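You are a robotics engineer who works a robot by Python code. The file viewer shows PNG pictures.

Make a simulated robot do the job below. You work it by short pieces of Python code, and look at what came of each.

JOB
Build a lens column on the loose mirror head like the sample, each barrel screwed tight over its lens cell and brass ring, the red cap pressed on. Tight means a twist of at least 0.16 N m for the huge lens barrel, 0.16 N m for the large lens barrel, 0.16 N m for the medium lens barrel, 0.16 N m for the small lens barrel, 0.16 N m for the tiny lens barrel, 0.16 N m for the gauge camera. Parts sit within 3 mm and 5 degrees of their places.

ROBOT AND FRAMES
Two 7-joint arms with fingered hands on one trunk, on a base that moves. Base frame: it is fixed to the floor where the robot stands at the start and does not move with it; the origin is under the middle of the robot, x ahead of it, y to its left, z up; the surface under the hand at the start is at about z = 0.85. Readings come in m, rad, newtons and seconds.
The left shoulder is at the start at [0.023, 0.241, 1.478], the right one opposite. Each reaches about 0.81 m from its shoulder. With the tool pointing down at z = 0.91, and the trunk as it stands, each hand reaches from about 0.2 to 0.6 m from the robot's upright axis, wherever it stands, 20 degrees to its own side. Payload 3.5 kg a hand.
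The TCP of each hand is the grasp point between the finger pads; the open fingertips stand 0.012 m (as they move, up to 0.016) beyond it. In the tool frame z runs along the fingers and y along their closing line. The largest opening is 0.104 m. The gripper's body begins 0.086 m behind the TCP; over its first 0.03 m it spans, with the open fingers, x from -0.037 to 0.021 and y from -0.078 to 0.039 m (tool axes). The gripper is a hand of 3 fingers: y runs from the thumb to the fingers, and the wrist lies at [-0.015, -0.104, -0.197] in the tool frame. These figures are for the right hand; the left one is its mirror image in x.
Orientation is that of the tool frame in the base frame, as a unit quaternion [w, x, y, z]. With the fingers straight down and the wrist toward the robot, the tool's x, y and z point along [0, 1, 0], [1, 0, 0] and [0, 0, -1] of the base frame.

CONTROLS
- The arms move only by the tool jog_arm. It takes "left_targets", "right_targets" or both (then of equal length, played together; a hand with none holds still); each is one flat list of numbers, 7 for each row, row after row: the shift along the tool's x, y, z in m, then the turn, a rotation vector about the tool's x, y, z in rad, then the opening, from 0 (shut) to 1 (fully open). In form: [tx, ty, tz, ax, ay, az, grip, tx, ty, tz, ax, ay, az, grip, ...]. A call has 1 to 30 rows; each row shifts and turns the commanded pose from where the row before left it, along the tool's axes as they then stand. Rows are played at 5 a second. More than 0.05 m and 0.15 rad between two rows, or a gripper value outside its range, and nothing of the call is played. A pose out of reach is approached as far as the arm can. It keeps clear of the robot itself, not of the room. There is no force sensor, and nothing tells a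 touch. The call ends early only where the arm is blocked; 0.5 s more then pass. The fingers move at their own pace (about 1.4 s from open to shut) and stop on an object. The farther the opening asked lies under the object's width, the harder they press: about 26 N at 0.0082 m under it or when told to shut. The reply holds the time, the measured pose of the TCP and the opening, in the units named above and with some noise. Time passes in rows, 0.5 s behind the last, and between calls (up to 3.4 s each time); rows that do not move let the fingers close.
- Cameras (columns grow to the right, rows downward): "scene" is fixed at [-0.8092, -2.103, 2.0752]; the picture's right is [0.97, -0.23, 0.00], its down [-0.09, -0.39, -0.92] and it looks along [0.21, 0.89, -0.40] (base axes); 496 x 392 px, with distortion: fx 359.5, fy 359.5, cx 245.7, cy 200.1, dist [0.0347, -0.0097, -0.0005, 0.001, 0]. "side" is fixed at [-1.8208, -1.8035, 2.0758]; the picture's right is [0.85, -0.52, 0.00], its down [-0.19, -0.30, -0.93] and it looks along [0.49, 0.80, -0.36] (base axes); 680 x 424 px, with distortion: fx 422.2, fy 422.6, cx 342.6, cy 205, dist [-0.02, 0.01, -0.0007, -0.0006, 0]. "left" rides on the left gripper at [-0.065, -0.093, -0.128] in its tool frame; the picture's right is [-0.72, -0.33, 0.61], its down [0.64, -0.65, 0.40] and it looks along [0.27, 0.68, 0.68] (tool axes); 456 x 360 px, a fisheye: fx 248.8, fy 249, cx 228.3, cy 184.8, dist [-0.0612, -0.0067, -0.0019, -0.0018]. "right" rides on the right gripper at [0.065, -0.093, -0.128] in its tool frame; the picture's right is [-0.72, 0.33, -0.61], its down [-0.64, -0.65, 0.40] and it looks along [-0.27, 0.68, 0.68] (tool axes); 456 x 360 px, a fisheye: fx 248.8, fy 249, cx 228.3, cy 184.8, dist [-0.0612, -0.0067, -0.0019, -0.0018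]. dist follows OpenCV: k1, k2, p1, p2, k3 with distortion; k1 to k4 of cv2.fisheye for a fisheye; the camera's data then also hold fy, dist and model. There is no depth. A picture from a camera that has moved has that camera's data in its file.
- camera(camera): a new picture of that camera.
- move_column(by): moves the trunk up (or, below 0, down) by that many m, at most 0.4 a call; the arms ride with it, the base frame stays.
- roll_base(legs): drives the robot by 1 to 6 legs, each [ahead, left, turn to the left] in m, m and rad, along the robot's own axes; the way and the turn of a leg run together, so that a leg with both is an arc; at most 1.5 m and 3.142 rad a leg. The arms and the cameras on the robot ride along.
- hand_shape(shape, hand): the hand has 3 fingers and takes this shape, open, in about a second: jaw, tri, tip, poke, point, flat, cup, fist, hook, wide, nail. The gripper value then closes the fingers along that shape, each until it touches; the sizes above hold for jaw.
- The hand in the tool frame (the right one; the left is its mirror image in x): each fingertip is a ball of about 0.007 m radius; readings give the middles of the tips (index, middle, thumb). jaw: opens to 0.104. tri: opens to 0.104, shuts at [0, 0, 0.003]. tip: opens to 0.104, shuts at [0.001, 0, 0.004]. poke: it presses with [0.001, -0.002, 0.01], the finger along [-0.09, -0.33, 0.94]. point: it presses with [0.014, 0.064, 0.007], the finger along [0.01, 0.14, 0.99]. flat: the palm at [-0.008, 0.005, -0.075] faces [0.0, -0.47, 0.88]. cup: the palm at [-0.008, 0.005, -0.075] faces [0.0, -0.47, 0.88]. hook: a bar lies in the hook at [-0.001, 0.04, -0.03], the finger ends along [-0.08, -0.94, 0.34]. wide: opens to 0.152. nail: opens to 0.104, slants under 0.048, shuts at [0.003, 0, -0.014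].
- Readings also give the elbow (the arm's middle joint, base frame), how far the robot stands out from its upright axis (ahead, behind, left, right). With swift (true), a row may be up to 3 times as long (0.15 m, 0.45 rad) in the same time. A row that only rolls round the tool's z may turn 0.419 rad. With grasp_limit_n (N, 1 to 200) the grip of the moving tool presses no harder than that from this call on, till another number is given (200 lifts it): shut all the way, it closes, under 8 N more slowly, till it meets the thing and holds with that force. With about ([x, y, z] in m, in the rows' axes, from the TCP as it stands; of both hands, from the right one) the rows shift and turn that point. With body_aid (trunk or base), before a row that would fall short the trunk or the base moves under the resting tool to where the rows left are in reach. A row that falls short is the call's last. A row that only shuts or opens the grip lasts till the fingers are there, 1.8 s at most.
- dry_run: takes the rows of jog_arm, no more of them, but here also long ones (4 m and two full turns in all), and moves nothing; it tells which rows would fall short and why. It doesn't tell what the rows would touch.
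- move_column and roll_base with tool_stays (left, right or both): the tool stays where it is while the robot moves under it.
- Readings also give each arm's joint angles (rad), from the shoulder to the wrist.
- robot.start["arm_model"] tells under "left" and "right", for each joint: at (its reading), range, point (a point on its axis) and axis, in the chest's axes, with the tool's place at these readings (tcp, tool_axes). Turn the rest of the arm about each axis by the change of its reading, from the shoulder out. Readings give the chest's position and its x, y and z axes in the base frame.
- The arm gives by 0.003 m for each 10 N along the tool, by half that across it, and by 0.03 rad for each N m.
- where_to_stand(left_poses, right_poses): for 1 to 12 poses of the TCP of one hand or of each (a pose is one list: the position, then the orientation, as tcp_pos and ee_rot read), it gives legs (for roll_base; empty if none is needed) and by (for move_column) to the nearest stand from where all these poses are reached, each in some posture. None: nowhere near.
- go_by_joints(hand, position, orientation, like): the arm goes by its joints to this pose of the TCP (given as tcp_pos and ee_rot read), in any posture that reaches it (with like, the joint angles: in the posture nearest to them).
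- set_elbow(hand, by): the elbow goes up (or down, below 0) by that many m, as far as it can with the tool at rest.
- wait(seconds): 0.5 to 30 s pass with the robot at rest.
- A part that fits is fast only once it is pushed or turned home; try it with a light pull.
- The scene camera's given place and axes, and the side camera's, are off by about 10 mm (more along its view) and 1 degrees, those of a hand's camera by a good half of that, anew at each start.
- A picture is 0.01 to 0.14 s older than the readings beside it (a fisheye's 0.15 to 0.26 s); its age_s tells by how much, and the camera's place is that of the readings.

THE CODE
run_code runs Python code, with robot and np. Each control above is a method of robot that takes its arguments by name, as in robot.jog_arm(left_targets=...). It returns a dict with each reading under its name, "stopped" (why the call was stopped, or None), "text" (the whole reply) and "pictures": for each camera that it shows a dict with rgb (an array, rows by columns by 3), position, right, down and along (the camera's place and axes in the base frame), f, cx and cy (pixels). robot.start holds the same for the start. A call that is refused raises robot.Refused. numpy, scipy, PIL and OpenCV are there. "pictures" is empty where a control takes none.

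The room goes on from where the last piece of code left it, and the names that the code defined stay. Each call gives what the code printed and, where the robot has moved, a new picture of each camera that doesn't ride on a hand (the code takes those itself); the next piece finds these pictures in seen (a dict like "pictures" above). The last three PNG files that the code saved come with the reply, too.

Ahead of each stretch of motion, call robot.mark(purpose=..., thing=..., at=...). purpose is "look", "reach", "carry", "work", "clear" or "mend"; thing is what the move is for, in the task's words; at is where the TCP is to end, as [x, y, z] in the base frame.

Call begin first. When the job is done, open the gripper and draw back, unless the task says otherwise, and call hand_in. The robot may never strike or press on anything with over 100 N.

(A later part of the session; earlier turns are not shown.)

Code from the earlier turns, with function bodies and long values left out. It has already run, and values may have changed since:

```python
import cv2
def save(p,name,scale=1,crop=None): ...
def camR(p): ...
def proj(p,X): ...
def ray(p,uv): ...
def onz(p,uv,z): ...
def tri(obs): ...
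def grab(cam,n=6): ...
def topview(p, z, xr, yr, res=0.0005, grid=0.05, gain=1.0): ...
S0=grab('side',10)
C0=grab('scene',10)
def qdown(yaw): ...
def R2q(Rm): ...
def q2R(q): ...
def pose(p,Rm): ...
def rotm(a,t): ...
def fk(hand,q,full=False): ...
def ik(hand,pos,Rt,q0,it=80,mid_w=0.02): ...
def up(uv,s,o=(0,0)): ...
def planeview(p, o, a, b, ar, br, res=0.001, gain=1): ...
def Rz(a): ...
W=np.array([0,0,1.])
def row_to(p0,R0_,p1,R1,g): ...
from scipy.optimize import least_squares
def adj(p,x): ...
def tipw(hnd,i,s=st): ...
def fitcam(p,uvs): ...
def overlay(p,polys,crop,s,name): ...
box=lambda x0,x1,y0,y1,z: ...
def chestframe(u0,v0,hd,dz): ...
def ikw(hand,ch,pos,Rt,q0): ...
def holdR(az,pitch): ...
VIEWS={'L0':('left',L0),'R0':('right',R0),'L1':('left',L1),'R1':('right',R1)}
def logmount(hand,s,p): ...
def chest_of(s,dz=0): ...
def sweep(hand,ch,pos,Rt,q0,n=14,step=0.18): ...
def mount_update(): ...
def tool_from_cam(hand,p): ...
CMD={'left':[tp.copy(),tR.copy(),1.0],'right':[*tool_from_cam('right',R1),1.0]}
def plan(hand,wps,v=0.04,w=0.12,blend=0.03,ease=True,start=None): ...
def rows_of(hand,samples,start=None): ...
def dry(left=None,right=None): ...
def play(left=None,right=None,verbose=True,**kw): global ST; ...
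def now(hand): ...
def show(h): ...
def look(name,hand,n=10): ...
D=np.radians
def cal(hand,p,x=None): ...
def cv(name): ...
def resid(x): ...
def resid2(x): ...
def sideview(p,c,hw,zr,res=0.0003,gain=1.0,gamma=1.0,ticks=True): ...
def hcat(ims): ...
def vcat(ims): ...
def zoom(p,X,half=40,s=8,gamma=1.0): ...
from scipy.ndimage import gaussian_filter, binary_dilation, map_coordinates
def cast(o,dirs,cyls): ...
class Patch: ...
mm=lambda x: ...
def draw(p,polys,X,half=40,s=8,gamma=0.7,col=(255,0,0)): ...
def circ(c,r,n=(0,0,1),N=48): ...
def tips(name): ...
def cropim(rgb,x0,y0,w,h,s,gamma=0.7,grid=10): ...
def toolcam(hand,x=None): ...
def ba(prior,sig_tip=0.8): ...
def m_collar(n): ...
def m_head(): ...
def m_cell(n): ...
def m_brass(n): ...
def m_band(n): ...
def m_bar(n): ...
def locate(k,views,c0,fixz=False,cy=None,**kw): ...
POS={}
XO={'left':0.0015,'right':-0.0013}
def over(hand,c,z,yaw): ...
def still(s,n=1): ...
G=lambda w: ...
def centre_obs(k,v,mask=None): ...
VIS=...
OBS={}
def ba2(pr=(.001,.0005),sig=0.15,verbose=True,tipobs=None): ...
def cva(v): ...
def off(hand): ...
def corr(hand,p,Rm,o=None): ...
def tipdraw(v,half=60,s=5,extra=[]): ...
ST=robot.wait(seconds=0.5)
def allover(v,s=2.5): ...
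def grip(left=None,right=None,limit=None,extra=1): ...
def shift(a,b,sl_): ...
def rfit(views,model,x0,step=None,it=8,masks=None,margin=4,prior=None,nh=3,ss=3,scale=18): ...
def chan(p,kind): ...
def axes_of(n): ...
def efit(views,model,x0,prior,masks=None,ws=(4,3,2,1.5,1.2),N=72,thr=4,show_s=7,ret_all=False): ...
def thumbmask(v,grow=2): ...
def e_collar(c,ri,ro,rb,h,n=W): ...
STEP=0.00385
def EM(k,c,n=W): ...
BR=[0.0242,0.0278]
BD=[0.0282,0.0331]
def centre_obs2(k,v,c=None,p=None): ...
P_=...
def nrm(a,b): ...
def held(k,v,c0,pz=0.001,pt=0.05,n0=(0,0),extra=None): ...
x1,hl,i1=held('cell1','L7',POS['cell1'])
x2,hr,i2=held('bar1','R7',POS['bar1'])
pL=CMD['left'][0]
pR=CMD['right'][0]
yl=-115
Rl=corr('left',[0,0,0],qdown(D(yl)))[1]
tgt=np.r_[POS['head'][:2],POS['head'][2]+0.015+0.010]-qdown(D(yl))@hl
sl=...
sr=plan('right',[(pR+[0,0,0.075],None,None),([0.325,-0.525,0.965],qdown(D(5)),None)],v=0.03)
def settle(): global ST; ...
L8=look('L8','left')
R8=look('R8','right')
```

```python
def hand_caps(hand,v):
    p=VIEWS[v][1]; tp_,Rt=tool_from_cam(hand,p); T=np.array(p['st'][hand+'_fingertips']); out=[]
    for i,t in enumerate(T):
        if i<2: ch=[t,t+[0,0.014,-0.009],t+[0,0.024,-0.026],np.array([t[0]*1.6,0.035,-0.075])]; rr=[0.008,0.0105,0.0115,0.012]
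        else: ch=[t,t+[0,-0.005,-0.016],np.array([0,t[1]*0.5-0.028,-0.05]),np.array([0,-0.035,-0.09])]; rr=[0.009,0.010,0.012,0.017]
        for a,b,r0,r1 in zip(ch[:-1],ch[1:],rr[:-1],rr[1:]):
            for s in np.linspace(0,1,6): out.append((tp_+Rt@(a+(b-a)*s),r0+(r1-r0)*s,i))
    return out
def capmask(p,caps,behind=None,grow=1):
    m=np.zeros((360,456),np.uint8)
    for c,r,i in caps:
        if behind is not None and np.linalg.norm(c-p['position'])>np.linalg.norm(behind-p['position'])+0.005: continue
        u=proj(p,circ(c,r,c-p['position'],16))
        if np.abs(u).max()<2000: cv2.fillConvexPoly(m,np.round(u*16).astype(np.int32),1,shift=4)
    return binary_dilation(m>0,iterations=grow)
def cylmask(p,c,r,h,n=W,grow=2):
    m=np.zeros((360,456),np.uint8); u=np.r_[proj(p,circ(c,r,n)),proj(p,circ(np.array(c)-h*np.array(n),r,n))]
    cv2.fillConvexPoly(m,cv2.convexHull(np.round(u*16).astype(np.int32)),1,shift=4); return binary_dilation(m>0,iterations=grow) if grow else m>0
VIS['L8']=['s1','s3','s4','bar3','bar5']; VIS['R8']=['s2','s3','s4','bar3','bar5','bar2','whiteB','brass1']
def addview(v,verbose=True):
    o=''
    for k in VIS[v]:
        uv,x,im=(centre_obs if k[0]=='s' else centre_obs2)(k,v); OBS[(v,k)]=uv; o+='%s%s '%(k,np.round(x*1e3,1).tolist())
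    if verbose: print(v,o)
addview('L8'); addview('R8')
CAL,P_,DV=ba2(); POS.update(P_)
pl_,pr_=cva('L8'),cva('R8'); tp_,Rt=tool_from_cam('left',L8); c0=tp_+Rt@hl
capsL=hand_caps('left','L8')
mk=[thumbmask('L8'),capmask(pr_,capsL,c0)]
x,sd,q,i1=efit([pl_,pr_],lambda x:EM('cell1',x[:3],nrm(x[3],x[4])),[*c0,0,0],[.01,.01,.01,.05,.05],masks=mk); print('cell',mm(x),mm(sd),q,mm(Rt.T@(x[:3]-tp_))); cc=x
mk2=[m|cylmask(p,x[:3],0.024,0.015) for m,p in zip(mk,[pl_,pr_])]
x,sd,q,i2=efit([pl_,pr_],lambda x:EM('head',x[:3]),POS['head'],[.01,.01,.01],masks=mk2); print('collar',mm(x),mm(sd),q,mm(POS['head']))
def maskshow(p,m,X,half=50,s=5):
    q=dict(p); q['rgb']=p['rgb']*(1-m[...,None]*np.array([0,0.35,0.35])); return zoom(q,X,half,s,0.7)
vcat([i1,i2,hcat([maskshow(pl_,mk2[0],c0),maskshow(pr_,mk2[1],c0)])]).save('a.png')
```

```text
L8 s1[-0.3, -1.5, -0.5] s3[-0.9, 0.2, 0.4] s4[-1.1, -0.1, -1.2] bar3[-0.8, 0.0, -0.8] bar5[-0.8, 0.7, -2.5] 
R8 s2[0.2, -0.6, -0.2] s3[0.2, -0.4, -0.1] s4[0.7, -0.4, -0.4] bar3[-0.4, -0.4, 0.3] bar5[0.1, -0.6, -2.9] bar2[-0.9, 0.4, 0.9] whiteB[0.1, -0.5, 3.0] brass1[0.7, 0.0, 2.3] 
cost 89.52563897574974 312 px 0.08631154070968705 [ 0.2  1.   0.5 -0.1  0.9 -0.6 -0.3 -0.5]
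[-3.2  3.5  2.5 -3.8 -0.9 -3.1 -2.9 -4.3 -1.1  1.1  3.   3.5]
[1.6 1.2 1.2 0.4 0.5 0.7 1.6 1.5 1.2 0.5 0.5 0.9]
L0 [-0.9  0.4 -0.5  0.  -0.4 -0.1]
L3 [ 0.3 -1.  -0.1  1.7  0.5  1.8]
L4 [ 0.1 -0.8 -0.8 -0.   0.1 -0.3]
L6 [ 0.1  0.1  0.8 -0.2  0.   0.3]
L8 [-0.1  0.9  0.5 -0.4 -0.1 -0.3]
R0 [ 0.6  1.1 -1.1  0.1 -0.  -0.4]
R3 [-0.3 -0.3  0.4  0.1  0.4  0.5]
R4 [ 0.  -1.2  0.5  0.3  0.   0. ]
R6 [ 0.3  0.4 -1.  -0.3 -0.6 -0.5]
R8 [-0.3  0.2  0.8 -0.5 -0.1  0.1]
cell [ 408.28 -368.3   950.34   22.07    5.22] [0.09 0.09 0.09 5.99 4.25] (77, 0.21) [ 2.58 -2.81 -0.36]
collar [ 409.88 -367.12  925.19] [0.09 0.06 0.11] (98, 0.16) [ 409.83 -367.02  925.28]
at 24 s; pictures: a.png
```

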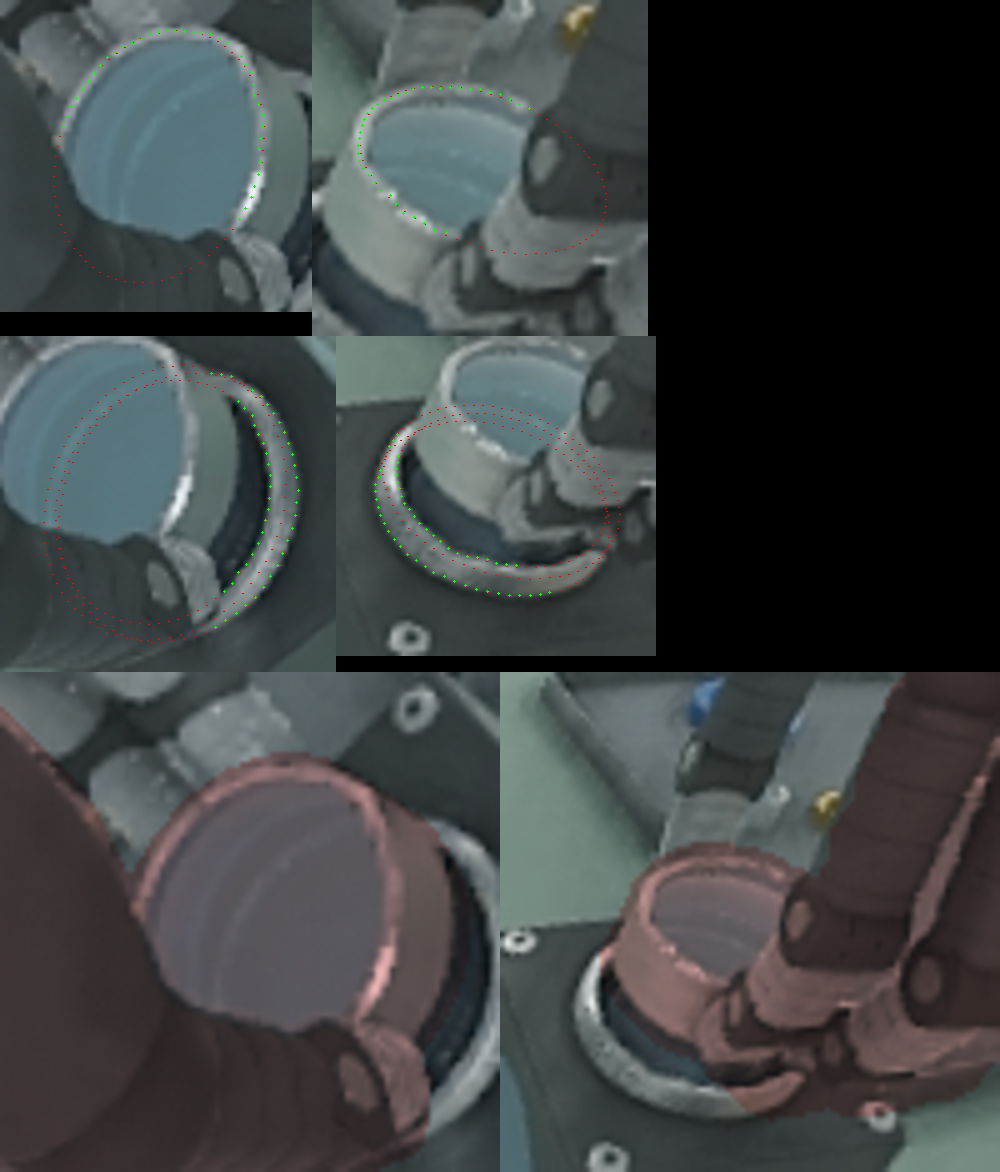

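```python
def cellm(k,c,n,H,ro): return EM(k,c,n)+[(np.array(c)-H*n,n,ro,-1,'near','lum')]
mk=[thumbmask('L8'),capmask(pr_,capsL,c0,grow=3)]
x,sd,q,i1=efit([pl_,pr_],lambda x:cellm('cell1',x[:3],nrm(x[3],x[4]),x[5],x[6]),[*cc,0.015,0.0239],[.01,.01,.01,.03,.03,.003,.0005],masks=mk); print('cell',mm(x),mm(sd),q)
i1.save('a.png'); col=np.array([0.40988,-0.36712,0.92519]); n=nrm(x[3],x[4]); bot=x[:3]-x[5]*n; print('bottom',mm(bot))
HL=Rt.T@(bot-tp_)   # bottom centre in tool
def ptw(hand,h): p,Rm=now(hand); return p+Rm@h
def nudge(hand,d,v=0.006,n_still=1,**kw):
    s=plan(hand,[(CMD[hand][0]+np.array(d),None,None)],v=v,ease=False); return play(**{hand:still(s,n_still)},verbose=False,**kw)
nudge('left',col+[0,0,0.002]-ptw('left',HL)); show('left'); print('err',mm(ptw('left',HL)-col))
```

```text
cell [ 408.18 -368.39  950.3    20.35    2.24   13.52   23.93] [0.09 0.09 0.09 6.38 4.39 0.37 0.26] (107, 0.24)
bottom [ 407.91 -368.42  936.78]
left t 24.4 pos [ 0.4078 -0.3679  0.9401] meas-cmd mm [ 2.3  0.2 -0.1] rot mrad [ 1.1 -0.1  1.9] w 0.0393 q [ 0.97  1.03 -1.22  2.33  1.14 -0.96  0.  ]
err [1.06 0.46 1.65]
at 24 s; pictures: scene, side, a.png
```

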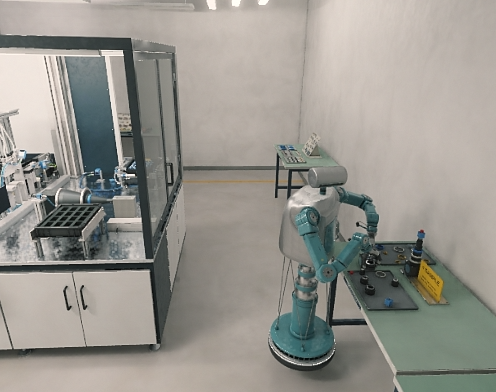

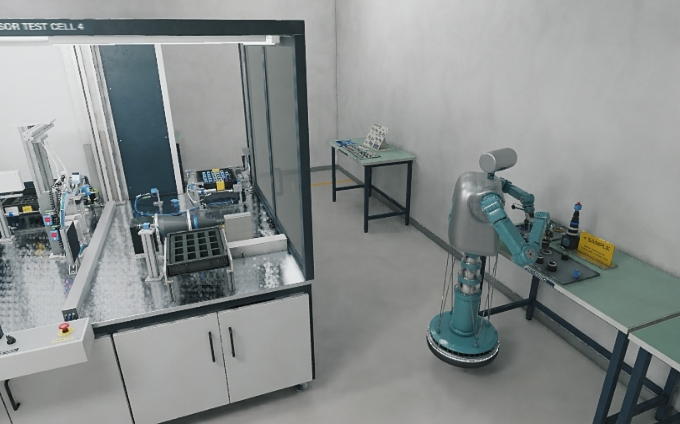

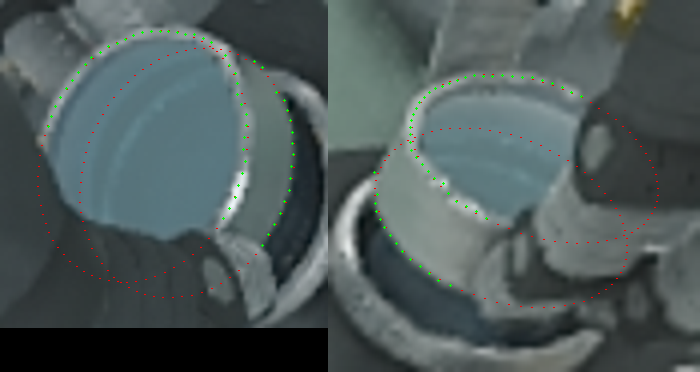

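```python
e=ptw('left',HL)-col
nudge('left',-e*[1,1,0]+[0,0,-0.0006]); settle(); show('left'); print('err',mm(ptw('left',HL)-col))
L9=look('L9','left'); R9=look('R9','right')
def measure(k,tk,vl,vr,holder,c0,t0,modelf,ro,H,pt=0.02,show_=True):
    ps=[cv(vl),cv(vr)]; hv={'left':vl,'right':vr}[holder]; caps=hand_caps(holder,hv)
    mk=[thumbmask(v)|(capmask(p,caps,c0,grow=2) if v!=hv else False) for v,p in zip((vl,vr),ps)]
    x,sd,q,i1=efit(ps,lambda x:modelf(x[:3],nrm(x[3],x[4])),[*c0,0,0],[.005,.005,.005,pt,pt],masks=mk); n=nrm(x[3],x[4])
    mk2=[m|cylmask(p,x[:3],ro,H,n) for m,p in zip(mk,ps)]
    y,sd2,q2,i2=efit(ps,lambda x:EM(tk,x[:3]),t0,[.003,.003,.001],masks=mk2,ws=(3,2,1.5,1.2))
    bot=x[:3]-H*n; tp_,Rt=tool_from_cam(holder,VIEWS[hv][1])
    print(k,'top',mm(x[:3]),'tilt',mm(x[3:]),q,'| target',mm(y),q2,'| bottom-target',mm(bot-y))
    if show_: vcat([i1,i2]).save('a.png')
    return x,y,Rt.T@(bot-tp_)
x,y,HL2=measure('cell1','head','L9','R9','left',ptw('left',HL)+[0,0,0.0137],col,lambda c,n:cellm('cell1',c,n,0.0137,0.0239),0.024,0.0137)
```

```text
left t 25.7 pos [ 0.4056 -0.3676  0.9398] meas-cmd mm [1.2 1.1 0.3] rot mrad [ 3.  -0.1 -0. ] w 0.0393 q [ 0.97  1.03 -1.23  2.33  1.14 -0.96  0.01]
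err [-1.14  0.87  1.36]
cell1 top [ 409.9  -366.34  940.16] tilt [27.83 16.83] (104, 0.39) | target [ 409.91 -366.07  925.59] (47, 0.32) | bottom-target [-0.39 -0.51  0.88]
at 26 s; pictures: scene, side, a.png
```

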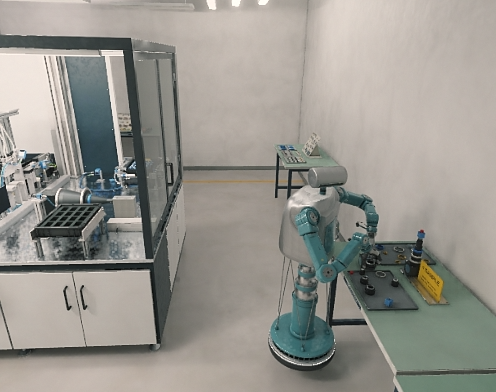

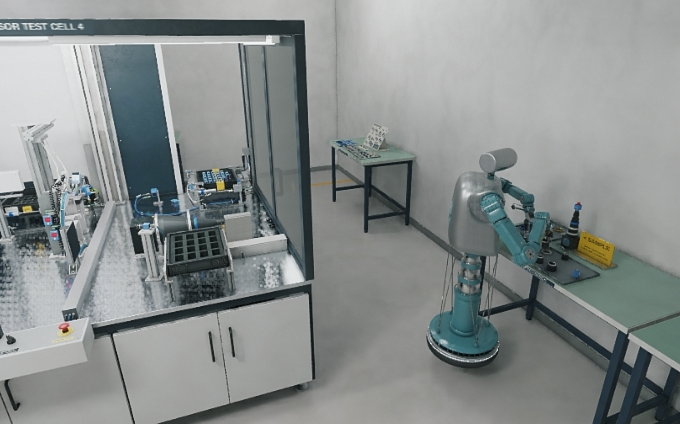

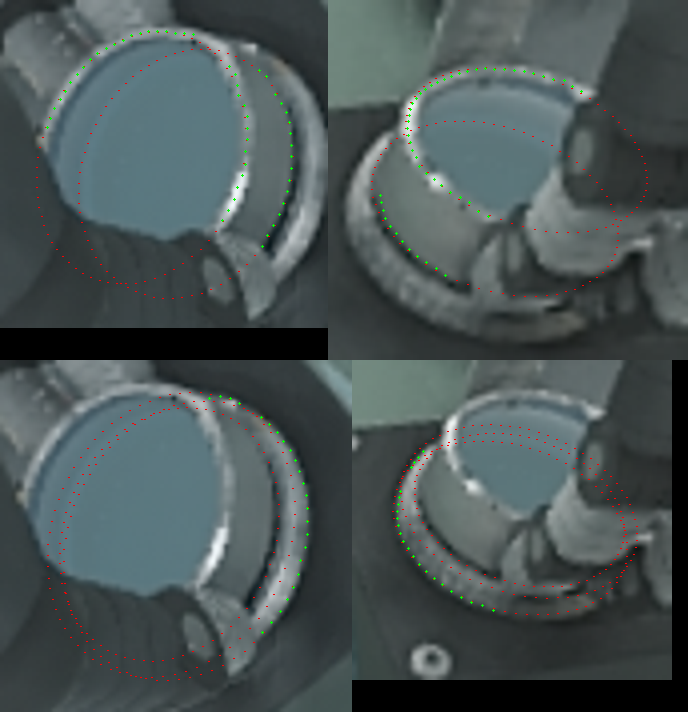

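```python
def register(v,ks,pr=(0.002,0.001),verbose=True):
    p=cv(v); DV.pop(v,None); uv=[]
    for k in ks: uv.append((centre_obs if k[0]=='s' else centre_obs2)(k,v)[0])
    X=np.array([POS[k] for k in ks]); uv=np.array(uv)
    s=least_squares(lambda x:np.r_[(proj(adj(p,x),X)-uv).ravel()/0.12,x[:3]/pr[0],x[3:]/pr[1]],np.zeros(6),x_scale=1e-3,loss='soft_l1',f_scale=1.5)
    DV[v]=s.x
    if verbose: print(v,'pre px',np.round(proj(p,X)-uv,2).tolist(),'adj',mm(s.x),'post',np.round(np.abs(s.fun[:-6]).max()*0.12,2))
    return s.x
print(R8['position'],R9['position'],mm(DV['R8']),mm(DV['L8']))
register('L9',['s1','s3','s4','bar3','bar5']); register('R9',['s2','s3','s4','bar3','bar5','whiteB'])
def measure(k,tk,vl,vr,holder,c0,t0,modelf,ro,H,pt=0.02,show_=True):
    ps=[cva(vl),cva(vr)]; hv={'left':vl,'right':vr}[holder]; caps=hand_caps(holder,hv)
    mk=[thumbmask(v)|(capmask(p,caps,c0,grow=2) if v!=hv else False) for v,p in zip((vl,vr),ps)]
    x,sd,q,i1=efit(ps,lambda x:modelf(x[:3],nrm(x[3],x[4])),[*c0,0,0],[.005,.005,.005,pt,pt],masks=mk); n=nrm(x[3],x[4])
    mk2=[m|cylmask(p,x[:3],ro,H,n,grow=1) for m,p in zip(mk,ps)]
    y,sd2,q2,i2=efit(ps,lambda x:EM(tk,x[:3]),t0,[.003,.003,.0005],masks=mk2,ws=(3,2,1.5,1.2))
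    bot=x[:3]-H*n; tp_,Rt=tool_from_cam(holder,VIEWS[hv][1])
    print(k,'top',mm(x[:3]),'tilt',mm(x[3:]),q,'| target',mm(y),q2,'| bottom-target',mm(bot-y),'bottom-t0',mm(bot-t0))
    if show_: vcat([i1,i2]).save('a.png')
    return x,y,Rt.T@(bot-tp_)
x,y,HL2=measure('cell1','head','L9','R9','left',x[:3],col,lambda c,n:cellm('cell1',c,n,0.0137,0.0239),0.024,0.0137)
```

```text
[ 0.2277 -0.4679  1.0918] [ 0.2277 -0.4679  1.0915] [-0.31  0.15  0.83 -0.49 -0.1   0.1 ] [-0.07  0.89  0.49 -0.38 -0.06 -0.27]
L9 pre px [[0.37, -0.69], [-0.74, -0.22], [-1.25, -0.97], [-0.15, 0.15], [-0.76, -0.19]] adj [ 0.96  4.63  2.21  0.39 -1.39 -0.53] post 0.49
R9 pre px [[-0.08, 1.11], [-0.34, 0.39], [-0.18, -0.12], [0.02, 0.48], [-0.28, 0.38], [-0.27, 0.27]] adj [ 1.35  1.3   0.48 -0.19 -0.48  0.1 ] post 0.84
cell1 top [ 409.78 -367.02  940.23] tilt [15.63 13.78] (104, 0.27) | target [ 409.89 -367.04  925.22] (60, 0.28) | bottom-target [-0.32 -0.17  1.31] bottom-t0 [-0.31 -0.08  1.34]
at 26 s; pictures: a.png
```

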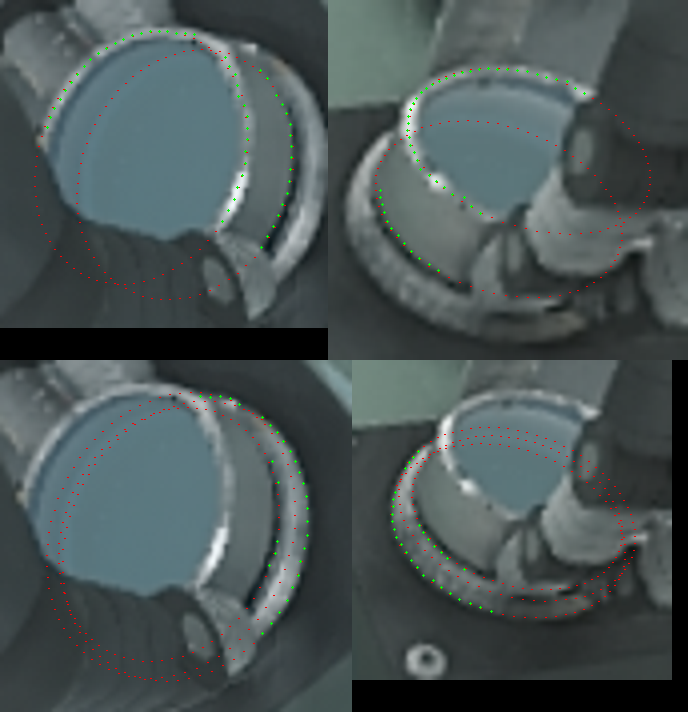

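```python
nudge('left',[0.0002,0,-0.0048],v=0.0025); settle(); show('left')
look('L10','left'); look('R10','right')
register('L10',['s1','s3','s4','bar3','bar5']); register('R10',['s2','s3','s4','bar3','bar5','whiteB'])
x,y,HL2=measure('cell1','head','L10','R10','left',x[:3]-[0,0,0.0045],col,lambda c,n:EM('cell1',c,n),0.024,0.009)
```

```text
left t 26.9 pos [ 0.4057 -0.368   0.937 ] meas-cmd mm [1.1 0.6 2.3] rot mrad [-0.  -0.1  0.7] w 0.0388 q [ 0.96  1.03 -1.23  2.33  1.13 -0.95  0.  ]
L10 pre px [[0.18, -0.34], [-0.8, 0.54], [-1.32, -0.16], [-0.29, 0.43], [-0.94, 0.52]] adj [-0.34  4.04  1.93  0.82 -1.25 -1.15] post 0.33
R10 pre px [[-0.4, 0.48], [-0.26, 0.32], [-0.28, -0.17], [0.04, 0.41], [-0.3, 0.33], [-0.22, 0.28]] adj [ 0.49  1.9   0.81 -0.06 -0.29  0.23] post 0.35
cell1 top [ 410.01 -367.07  936.65] tilt [-2.27 25.16] (71, 0.17) | target [ 409.86 -367.02  925.05] (63, 0.25) | bottom-target [ 0.17 -0.28  2.6 ] bottom-t0 [ 0.15 -0.18  2.46]
at 27 s; pictures: scene, side, a.png
```

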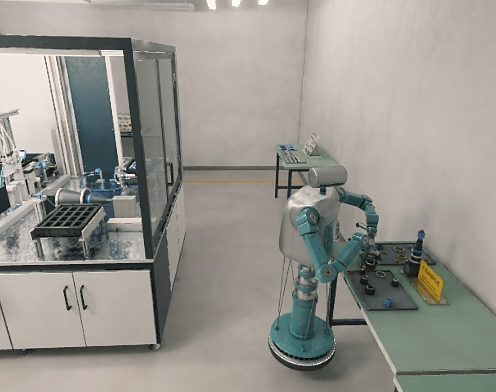

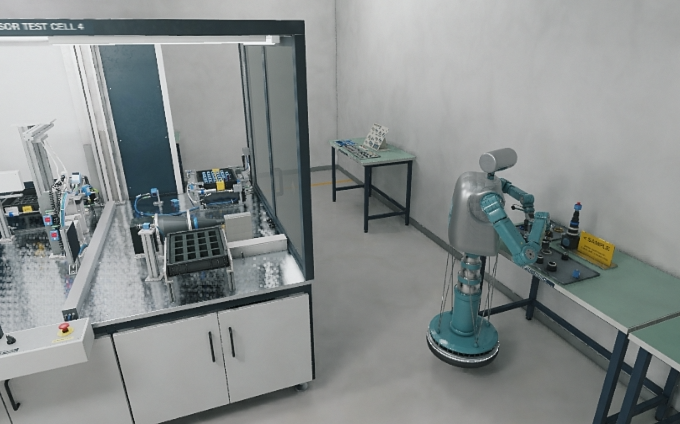

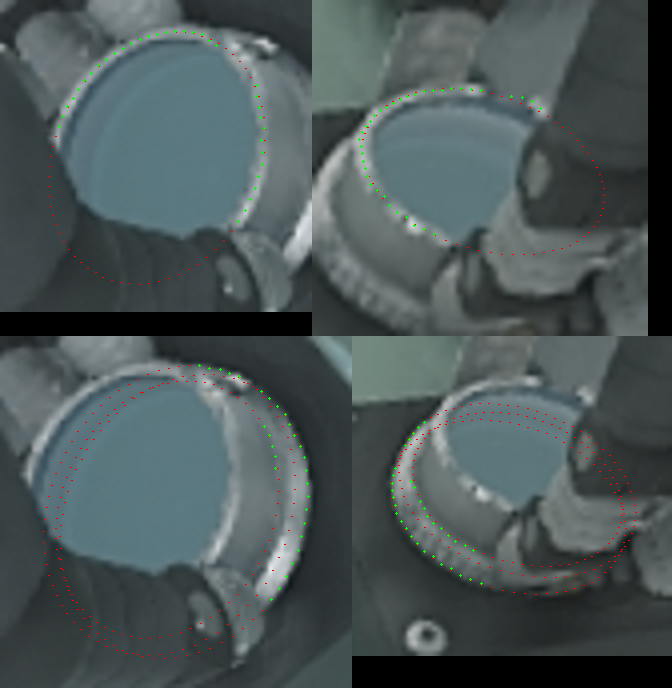

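```python
YO={'left':-0.002,'right':-0.002}
def over(hand,c,z,yaw):
    Rm=qdown(D(yaw)); p=np.array([c[0],c[1],z])-Rm[:,0]*XO[hand]-Rm[:,1]*YO[hand]; return p,Rm
XO['left']=0.002
robot.mark(purpose='clear',thing='lens cell for the huge lens barrel',at=[0.406,-0.368,0.97])
p,Rm,g=CMD['left']
play(left=[(p+[0,0,0.0015],Rm,0.0),(p+[0,0,0.0015],Rm,G(0.060))],verbose=False)
tp_,tR=over('left',POS['brass1'],0.895,-20)
sl=plan('left',[(p+[0,0,0.04],None,None),([0.56,-0.335,0.975],qdown(D(-80)),G(0.07)),(tp_+[-0.03,0,0.04],qdown(D(-25)),G(0.07)),(tp_,tR,G(0.07))])
dry(sl); print(len(sl))
robot.mark(purpose='reach',thing='brass ring for the huge lens barrel',at=[0.801,-0.329,0.866])
play(still(sl,1),verbose=False); settle(); show('left')
look('L11','left'); look('R11','right')
register('R11',['s1','s2','s3','s4','bar3','bar5','whiteB'])
x,sd,q,im=efit([cva('R11')],lambda x:EM('cell1',x[:3],nrm(x[3],x[4])),[*col[:2],0.934,0,0],[.0005,.0005,.005,.05,.05]); print(mm(x),q)
hcat([im,zoom(cva('R11'),col,40,8,.7)]).save('b.png'); allover('L11').save('a.png')
```

```text
dry every row is in reach
17
left t 32.8 pos [ 0.8035 -0.3304  0.8963] meas-cmd mm [0.4 1.6 1.3] rot mrad [ 0.6 -4.7 -3.2] w 0.0665 q [ 1.    0.93 -1.04  1.35  0.7  -1.02  0.93]
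R11 pre px [[-0.68, 0.61], [-0.22, 0.14], [-0.43, 0.35], [-0.34, -0.2], [0.11, 0.5], [-0.27, 0.37], [-0.25, 0.27]] adj [-0.59  2.23  1.32 -0.09 -0.16  0.43] post 0.42
[ 410.13 -366.46  933.95   -1.03    2.95] (71, 0.15)
at 33 s; pictures: scene, side, b.png, a.png
```

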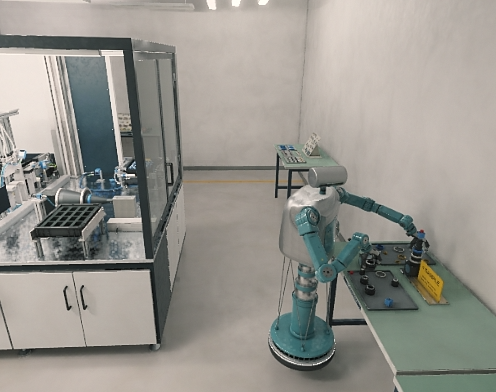

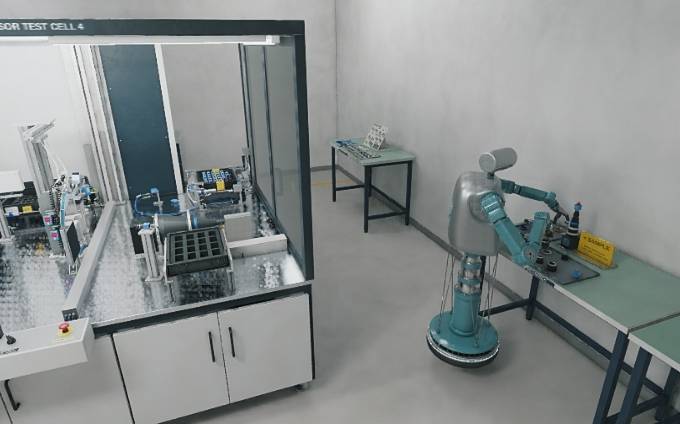

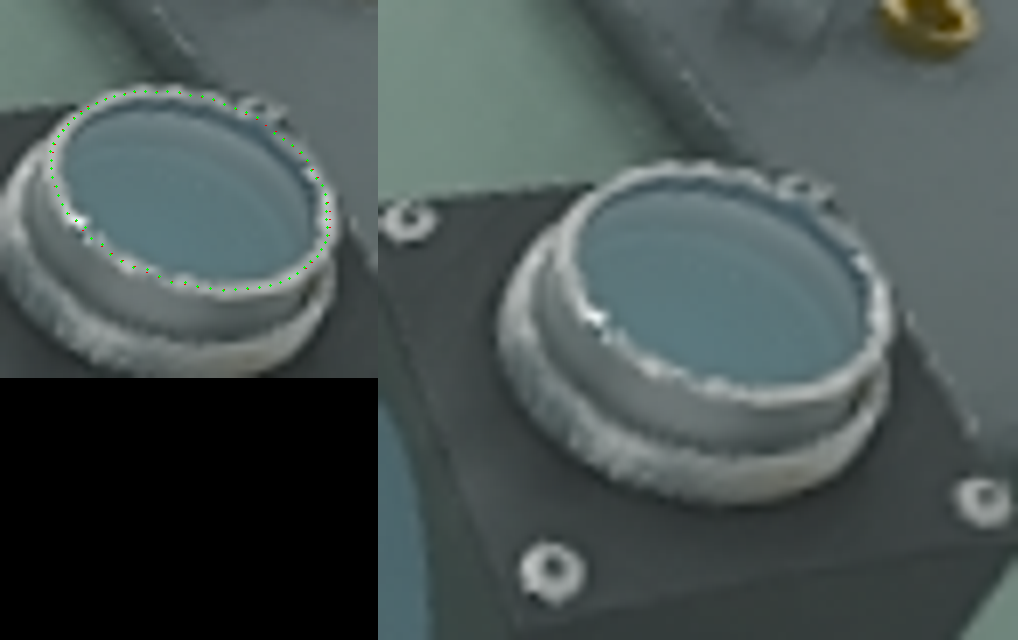

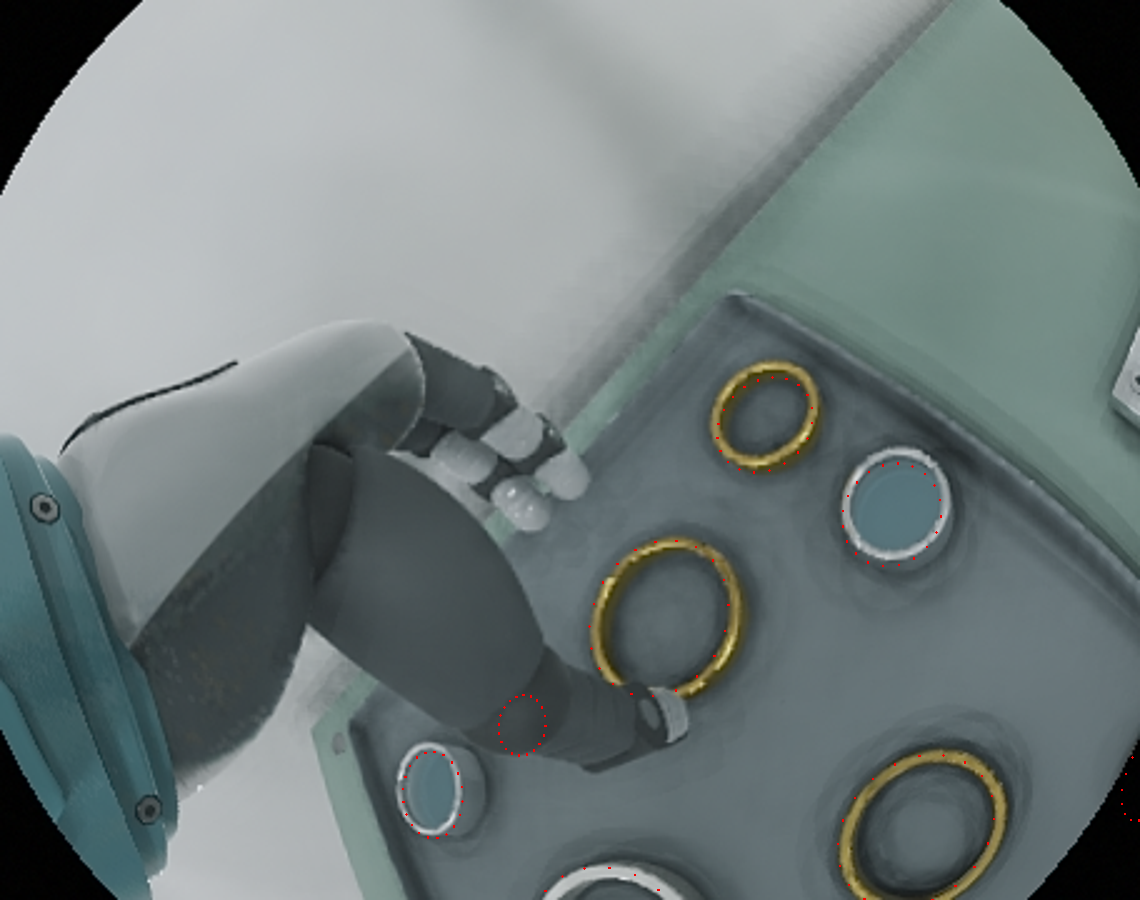

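```python
ZT={'cell':0.8683,'brass':0.8630,'bar':0.8937,'white':0.8655,'blue':0.8655}
def ztop(k): return [z for n,z in ZT.items() if k.startswith(n)][0]
def loc1(k,v,c0=None,z=None,ws=(6,4,3,2,1.5,1.2),pz=1e-5):
    c0=np.array(POS[k] if c0 is None else c0); c0[2]=ztop(k) if z is None else z
    x,sd,q,im=efit([cv(v)],lambda x:EM(k,x[:3]),c0,[.01,.01,pz],masks=[thumbmask(v)],ws=ws); print(k,v,mm(x),q); return x,im
ims=[]
for k in['brass1','brass3','cell3','cell2']:
    x,im=loc1(k,'L11'); ims.append(im); loc1(k,'L11',x,pz=0.01); POS[k]=x
hcat(ims).save('a.png')
x,sd,q,im=efit([cv('L11')],lambda x:[(np.r_[x[:2],0.863],W,x[2],1,'all','red'),(np.r_[x[:2],0.863],W,x[3],-1,'all','red')],[*POS['brass1'][:2],*BR],[.01]*4,masks=[thumbmask('L11')]); print(mm(x))
s=plan('left',[(*corr('left',*over('left',POS['brass1'],0.8662,-20)),None)],v=0.012)
play(still(s,1),verbose=False); show('left')
```

```text
brass1 L11 [ 799.82 -330.16  863.  ] (94, 0.35)
brass1 L11 [ 800.37 -330.1   862.17] (95, 0.35)
brass3 L11 [ 812.16 -404.99  863.  ] (139, 0.43)
brass3 L11 [ 813.22 -405.38  861.52] (138, 0.37)
cell3 L11 [ 752.15 -396.68  868.3 ] (72, 0.31)
cell3 L11 [ 751.55 -396.27  870.04] (72, 0.12)
cell2 L11 [ 832.35 -215.79  868.3 ] (72, 0.13)
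cell2 L11 [ 832.37 -215.76  868.27] (72, 0.12)
[ 799.69 -330.21   24.28   27.36]
left t 33.9 pos [ 0.8027 -0.3318  0.8654] meas-cmd mm [2.  2.5 0.6] rot mrad [ 2.1 -2.   0.8] w 0.0664 q [ 0.96  0.89 -1.05  1.28  0.66 -0.97  0.95]
at 34 s; pictures: scene, side, a.png
```

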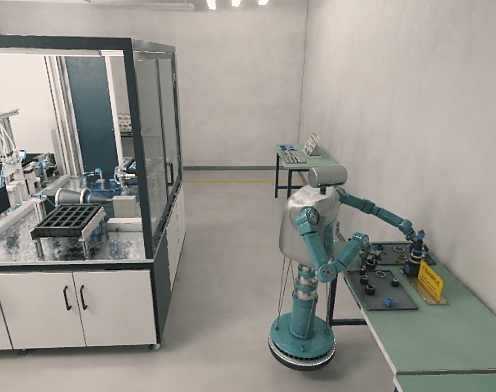

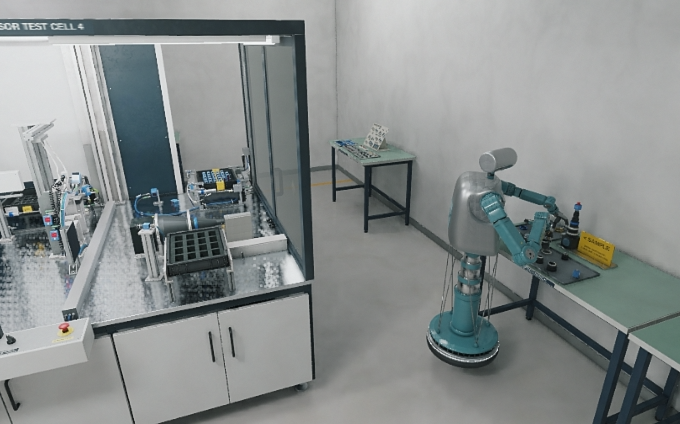

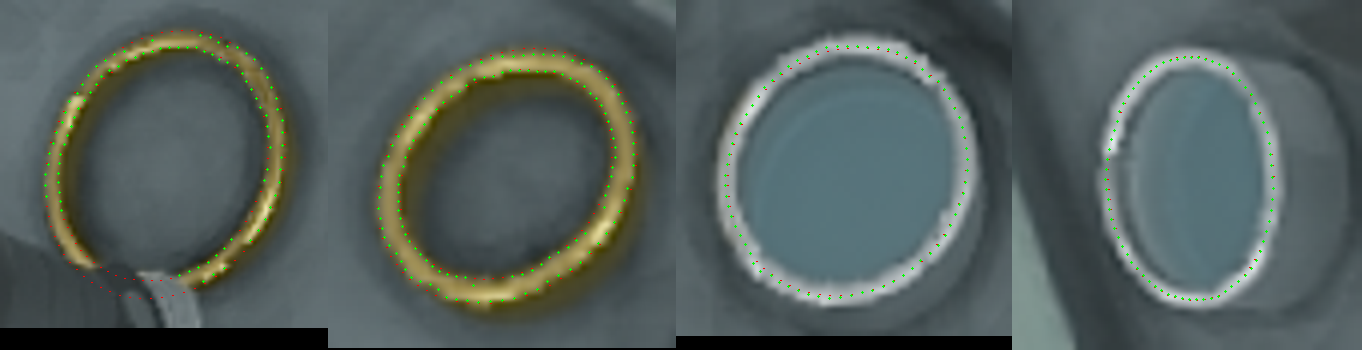

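```python
BR=[0.0243,0.0274]
grip(left=0.0,limit=8,extra=1); print(ST['left_fingertips'])
look('L12','left')
x,hl,im=held('brass1','L12',POS['brass1'],pt=0.03)
hcat([im,tipdraw('L12',55,6)]).save('a.png')
```

```text
left t 35.5 pos [ 0.8025 -0.3318  0.8657] meas-cmd mm [1.8 2.5 0.8] rot mrad [ 2.4 -1.2  0.8] w 0.049 q [ 0.96  0.89 -1.05  1.28  0.66 -0.97  0.95]
[[-0.0057, 0.0318, 0.0039], [0.0113, 0.0316, 0.0031], [0.0, -0.032, 0.0034]]
brass1 world [ 801.12 -329.97  864.02] tilt mrad [11.13  4.38] sd [ 1.48  0.15  1.88 16.5   8.94] (74, 0.36) in tool [ 1.24 -1.85  1.66] [8.36 5.09]
at 35 s; pictures: scene, side, a.png
```

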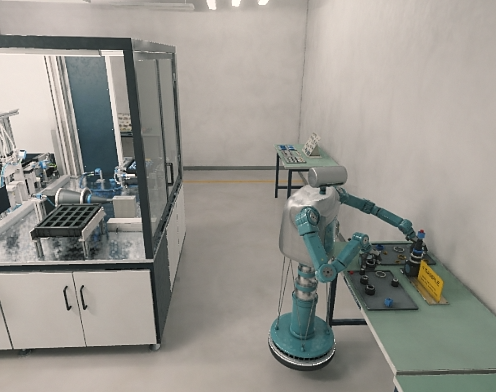

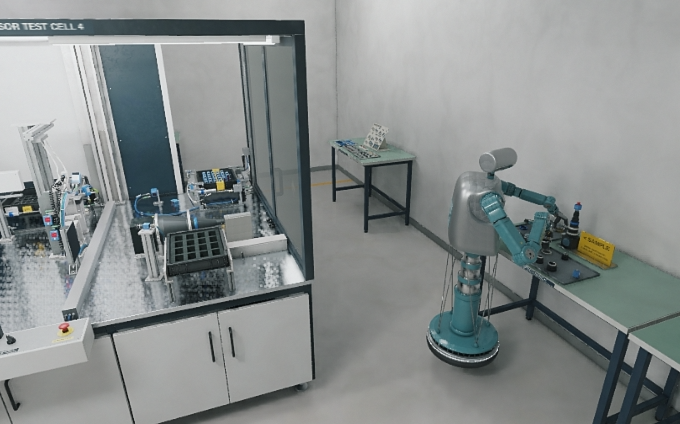

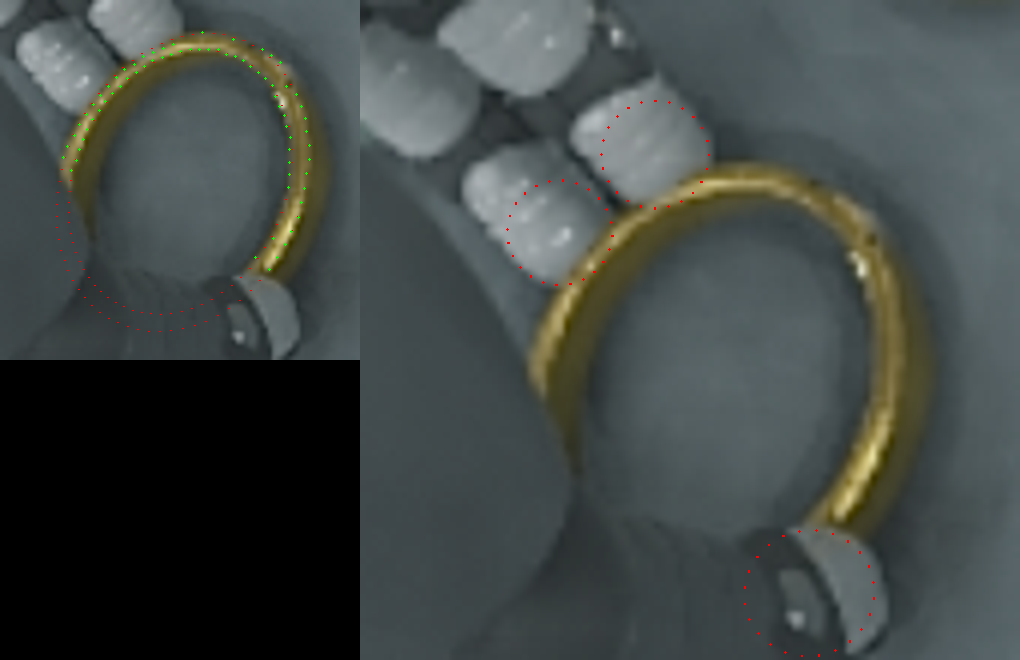

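```python
AX=np.array([0.41000,-0.36680])
def carry_left(hl,ztop_,yl=-115,via=None,zsafe=None):
    p=CMD['left'][0]; Rw=qdown(D(yl)); o=(np.array([0.0013,0.0006,0.0003]),off('left')[1])
    tgt=np.r_[AX,ztop_]-Rw@hl; tc,Rc=corr('left',tgt,Rw,(o[0],np.eye(3)))
    zs=zsafe or tc[2]+0.03
    y0=np.degrees(np.arctan2(CMD['left'][1][1,1],CMD['left'][1][0,1]))
    wps=[(p+[0,0,0.035],None,None),(via if via is not None else [0.545,-0.335,zs],qdown(D(yl*0.65+y0*0.35)),None),(np.r_[tc[:2],zs],Rc,None),(tc,Rc,None)]
    s=plan('left',wps,v=0.035,blend=0.018)
    # slow start and a slow straight end
    s=[(p+[0,0,0.005],CMD['left'][1],CMD['left'][2])]+s[:-1]+[(tc+[0,0,0.005],Rc,s[-1][2]),s[-1]] if s[-2][0][2]>tc[2]+0.007 else [(p+[0,0,0.005],CMD['left'][1],CMD['left'][2])]+s
    return s
s=carry_left(hl,0.934+0.005+0.0084); dry(s); print(np.round([a[0] for a in s],3))
robot.mark(purpose='carry',thing='brass ring for the huge lens barrel',at=[0.408,-0.368,0.936])
play(still(s,1),verbose=False); settle(); show('left')
look('L13','left'); look('R13','right')
register('L13',['s1','s3','s4','bar3','bar5']); register('R13',['s2','s3','s4','bar3','bar5','whiteB'])
c0=ptw('left',hl)
hcat([zoom(cva('L13'),c0,55,5,.7),zoom(cva('R13'),c0,40,7,.7)]).save('b.png')
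```

```text
dry every row is in reach
[[ 0.801 -0.334  0.87 ]
 [ 0.801 -0.334  0.884]
 [ 0.786 -0.334  0.904]
 [ 0.758 -0.334  0.913]
 [ 0.73  -0.334  0.922]
 [ 0.702 -0.335  0.93 ]
 [ 0.674 -0.335  0.939]
 [ 0.646 -0.335  0.948]
 [ 0.618 -0.335  0.956]
 [ 0.59  -0.335  0.965]
 [ 0.562 -0.335  0.974]
 [ 0.534 -0.338  0.979]
 [ 0.506 -0.344  0.979]
 [ 0.478 -0.351  0.979]
 [ 0.45  -0.358  0.979]
 [ 0.422 -0.365  0.979]
 [ 0.407 -0.369  0.963]
 [ 0.407 -0.369  0.954]
 [ 0.407 -0.369  0.949]]
left t 40.5 pos [ 0.4081 -0.3672  0.9478] meas-cmd mm [ 1.3  1.3 -1. ] rot mrad [ 7.4 -4.6 -0.8] w 0.0 q [ 1.    1.03 -1.22  2.34  1.16 -1.    0.02]
L13 pre px [[-0.91, -0.7], [-1.6, -0.16], [-2.41, -0.77], [-0.95, 0.22], [-1.42, -0.29]] adj [ 0.    3.4   2.09  0.67 -1.73 -0.27] post 0.42
R13 pre px [[-0.18, 0.39], [-0.29, 0.36], [-0.26, -0.04], [0.05, 0.47], [-0.28, 0.45], [-0.28, 0.31]] adj [ 1.18  1.46  0.87 -0.19 -0.5   0.17] post 0.2
at 41 s; pictures: scene, side, b.png
```

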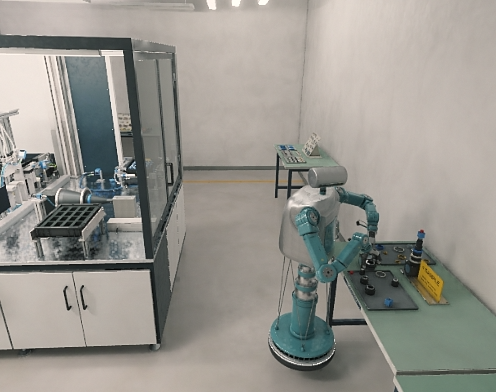

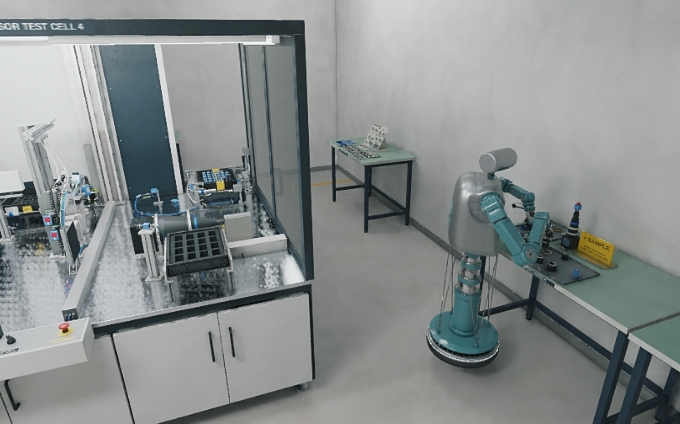

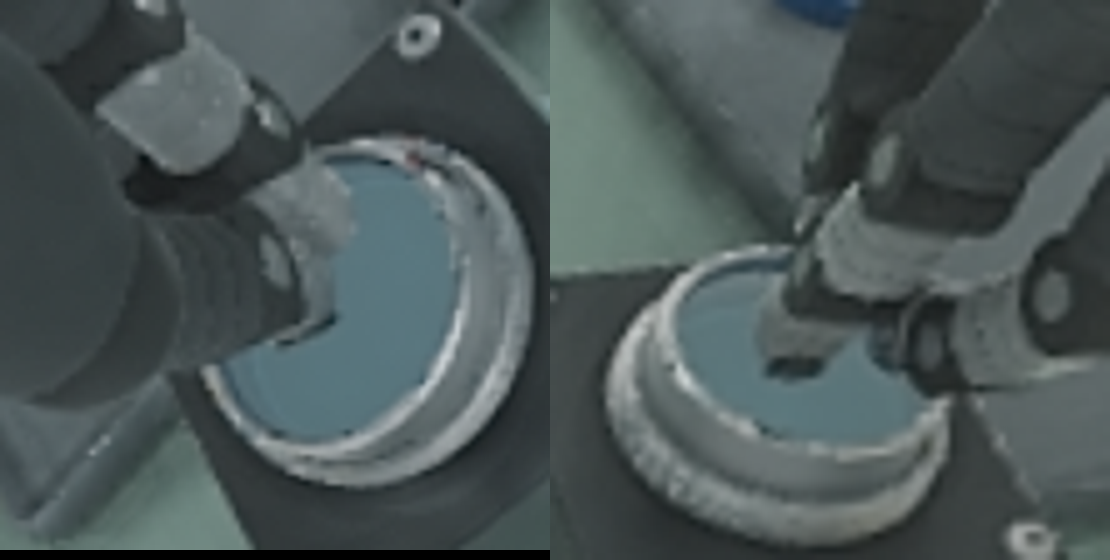

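```python
allover('R13').save('a.png')
topview(cva('R13'),0.862,(0.48,0.90),(-0.46,-0.12),0.0005,gain=1.4).save('b.png')
C2=grab('scene',16); S2=grab('side',16)
vcat([hcat([cropim(C0['rgb'],350,230,100,60,6,grid=0),cropim(C2['rgb'],350,230,100,60,6,grid=0)]),hcat([cropim(S0['rgb'],500,205,100,60,6,grid=0),cropim(S2['rgb'],500,205,100,60,6,grid=0)])]).save('c.png')
```

```text
at 41 s; pictures: a.png, b.png, c.png
```

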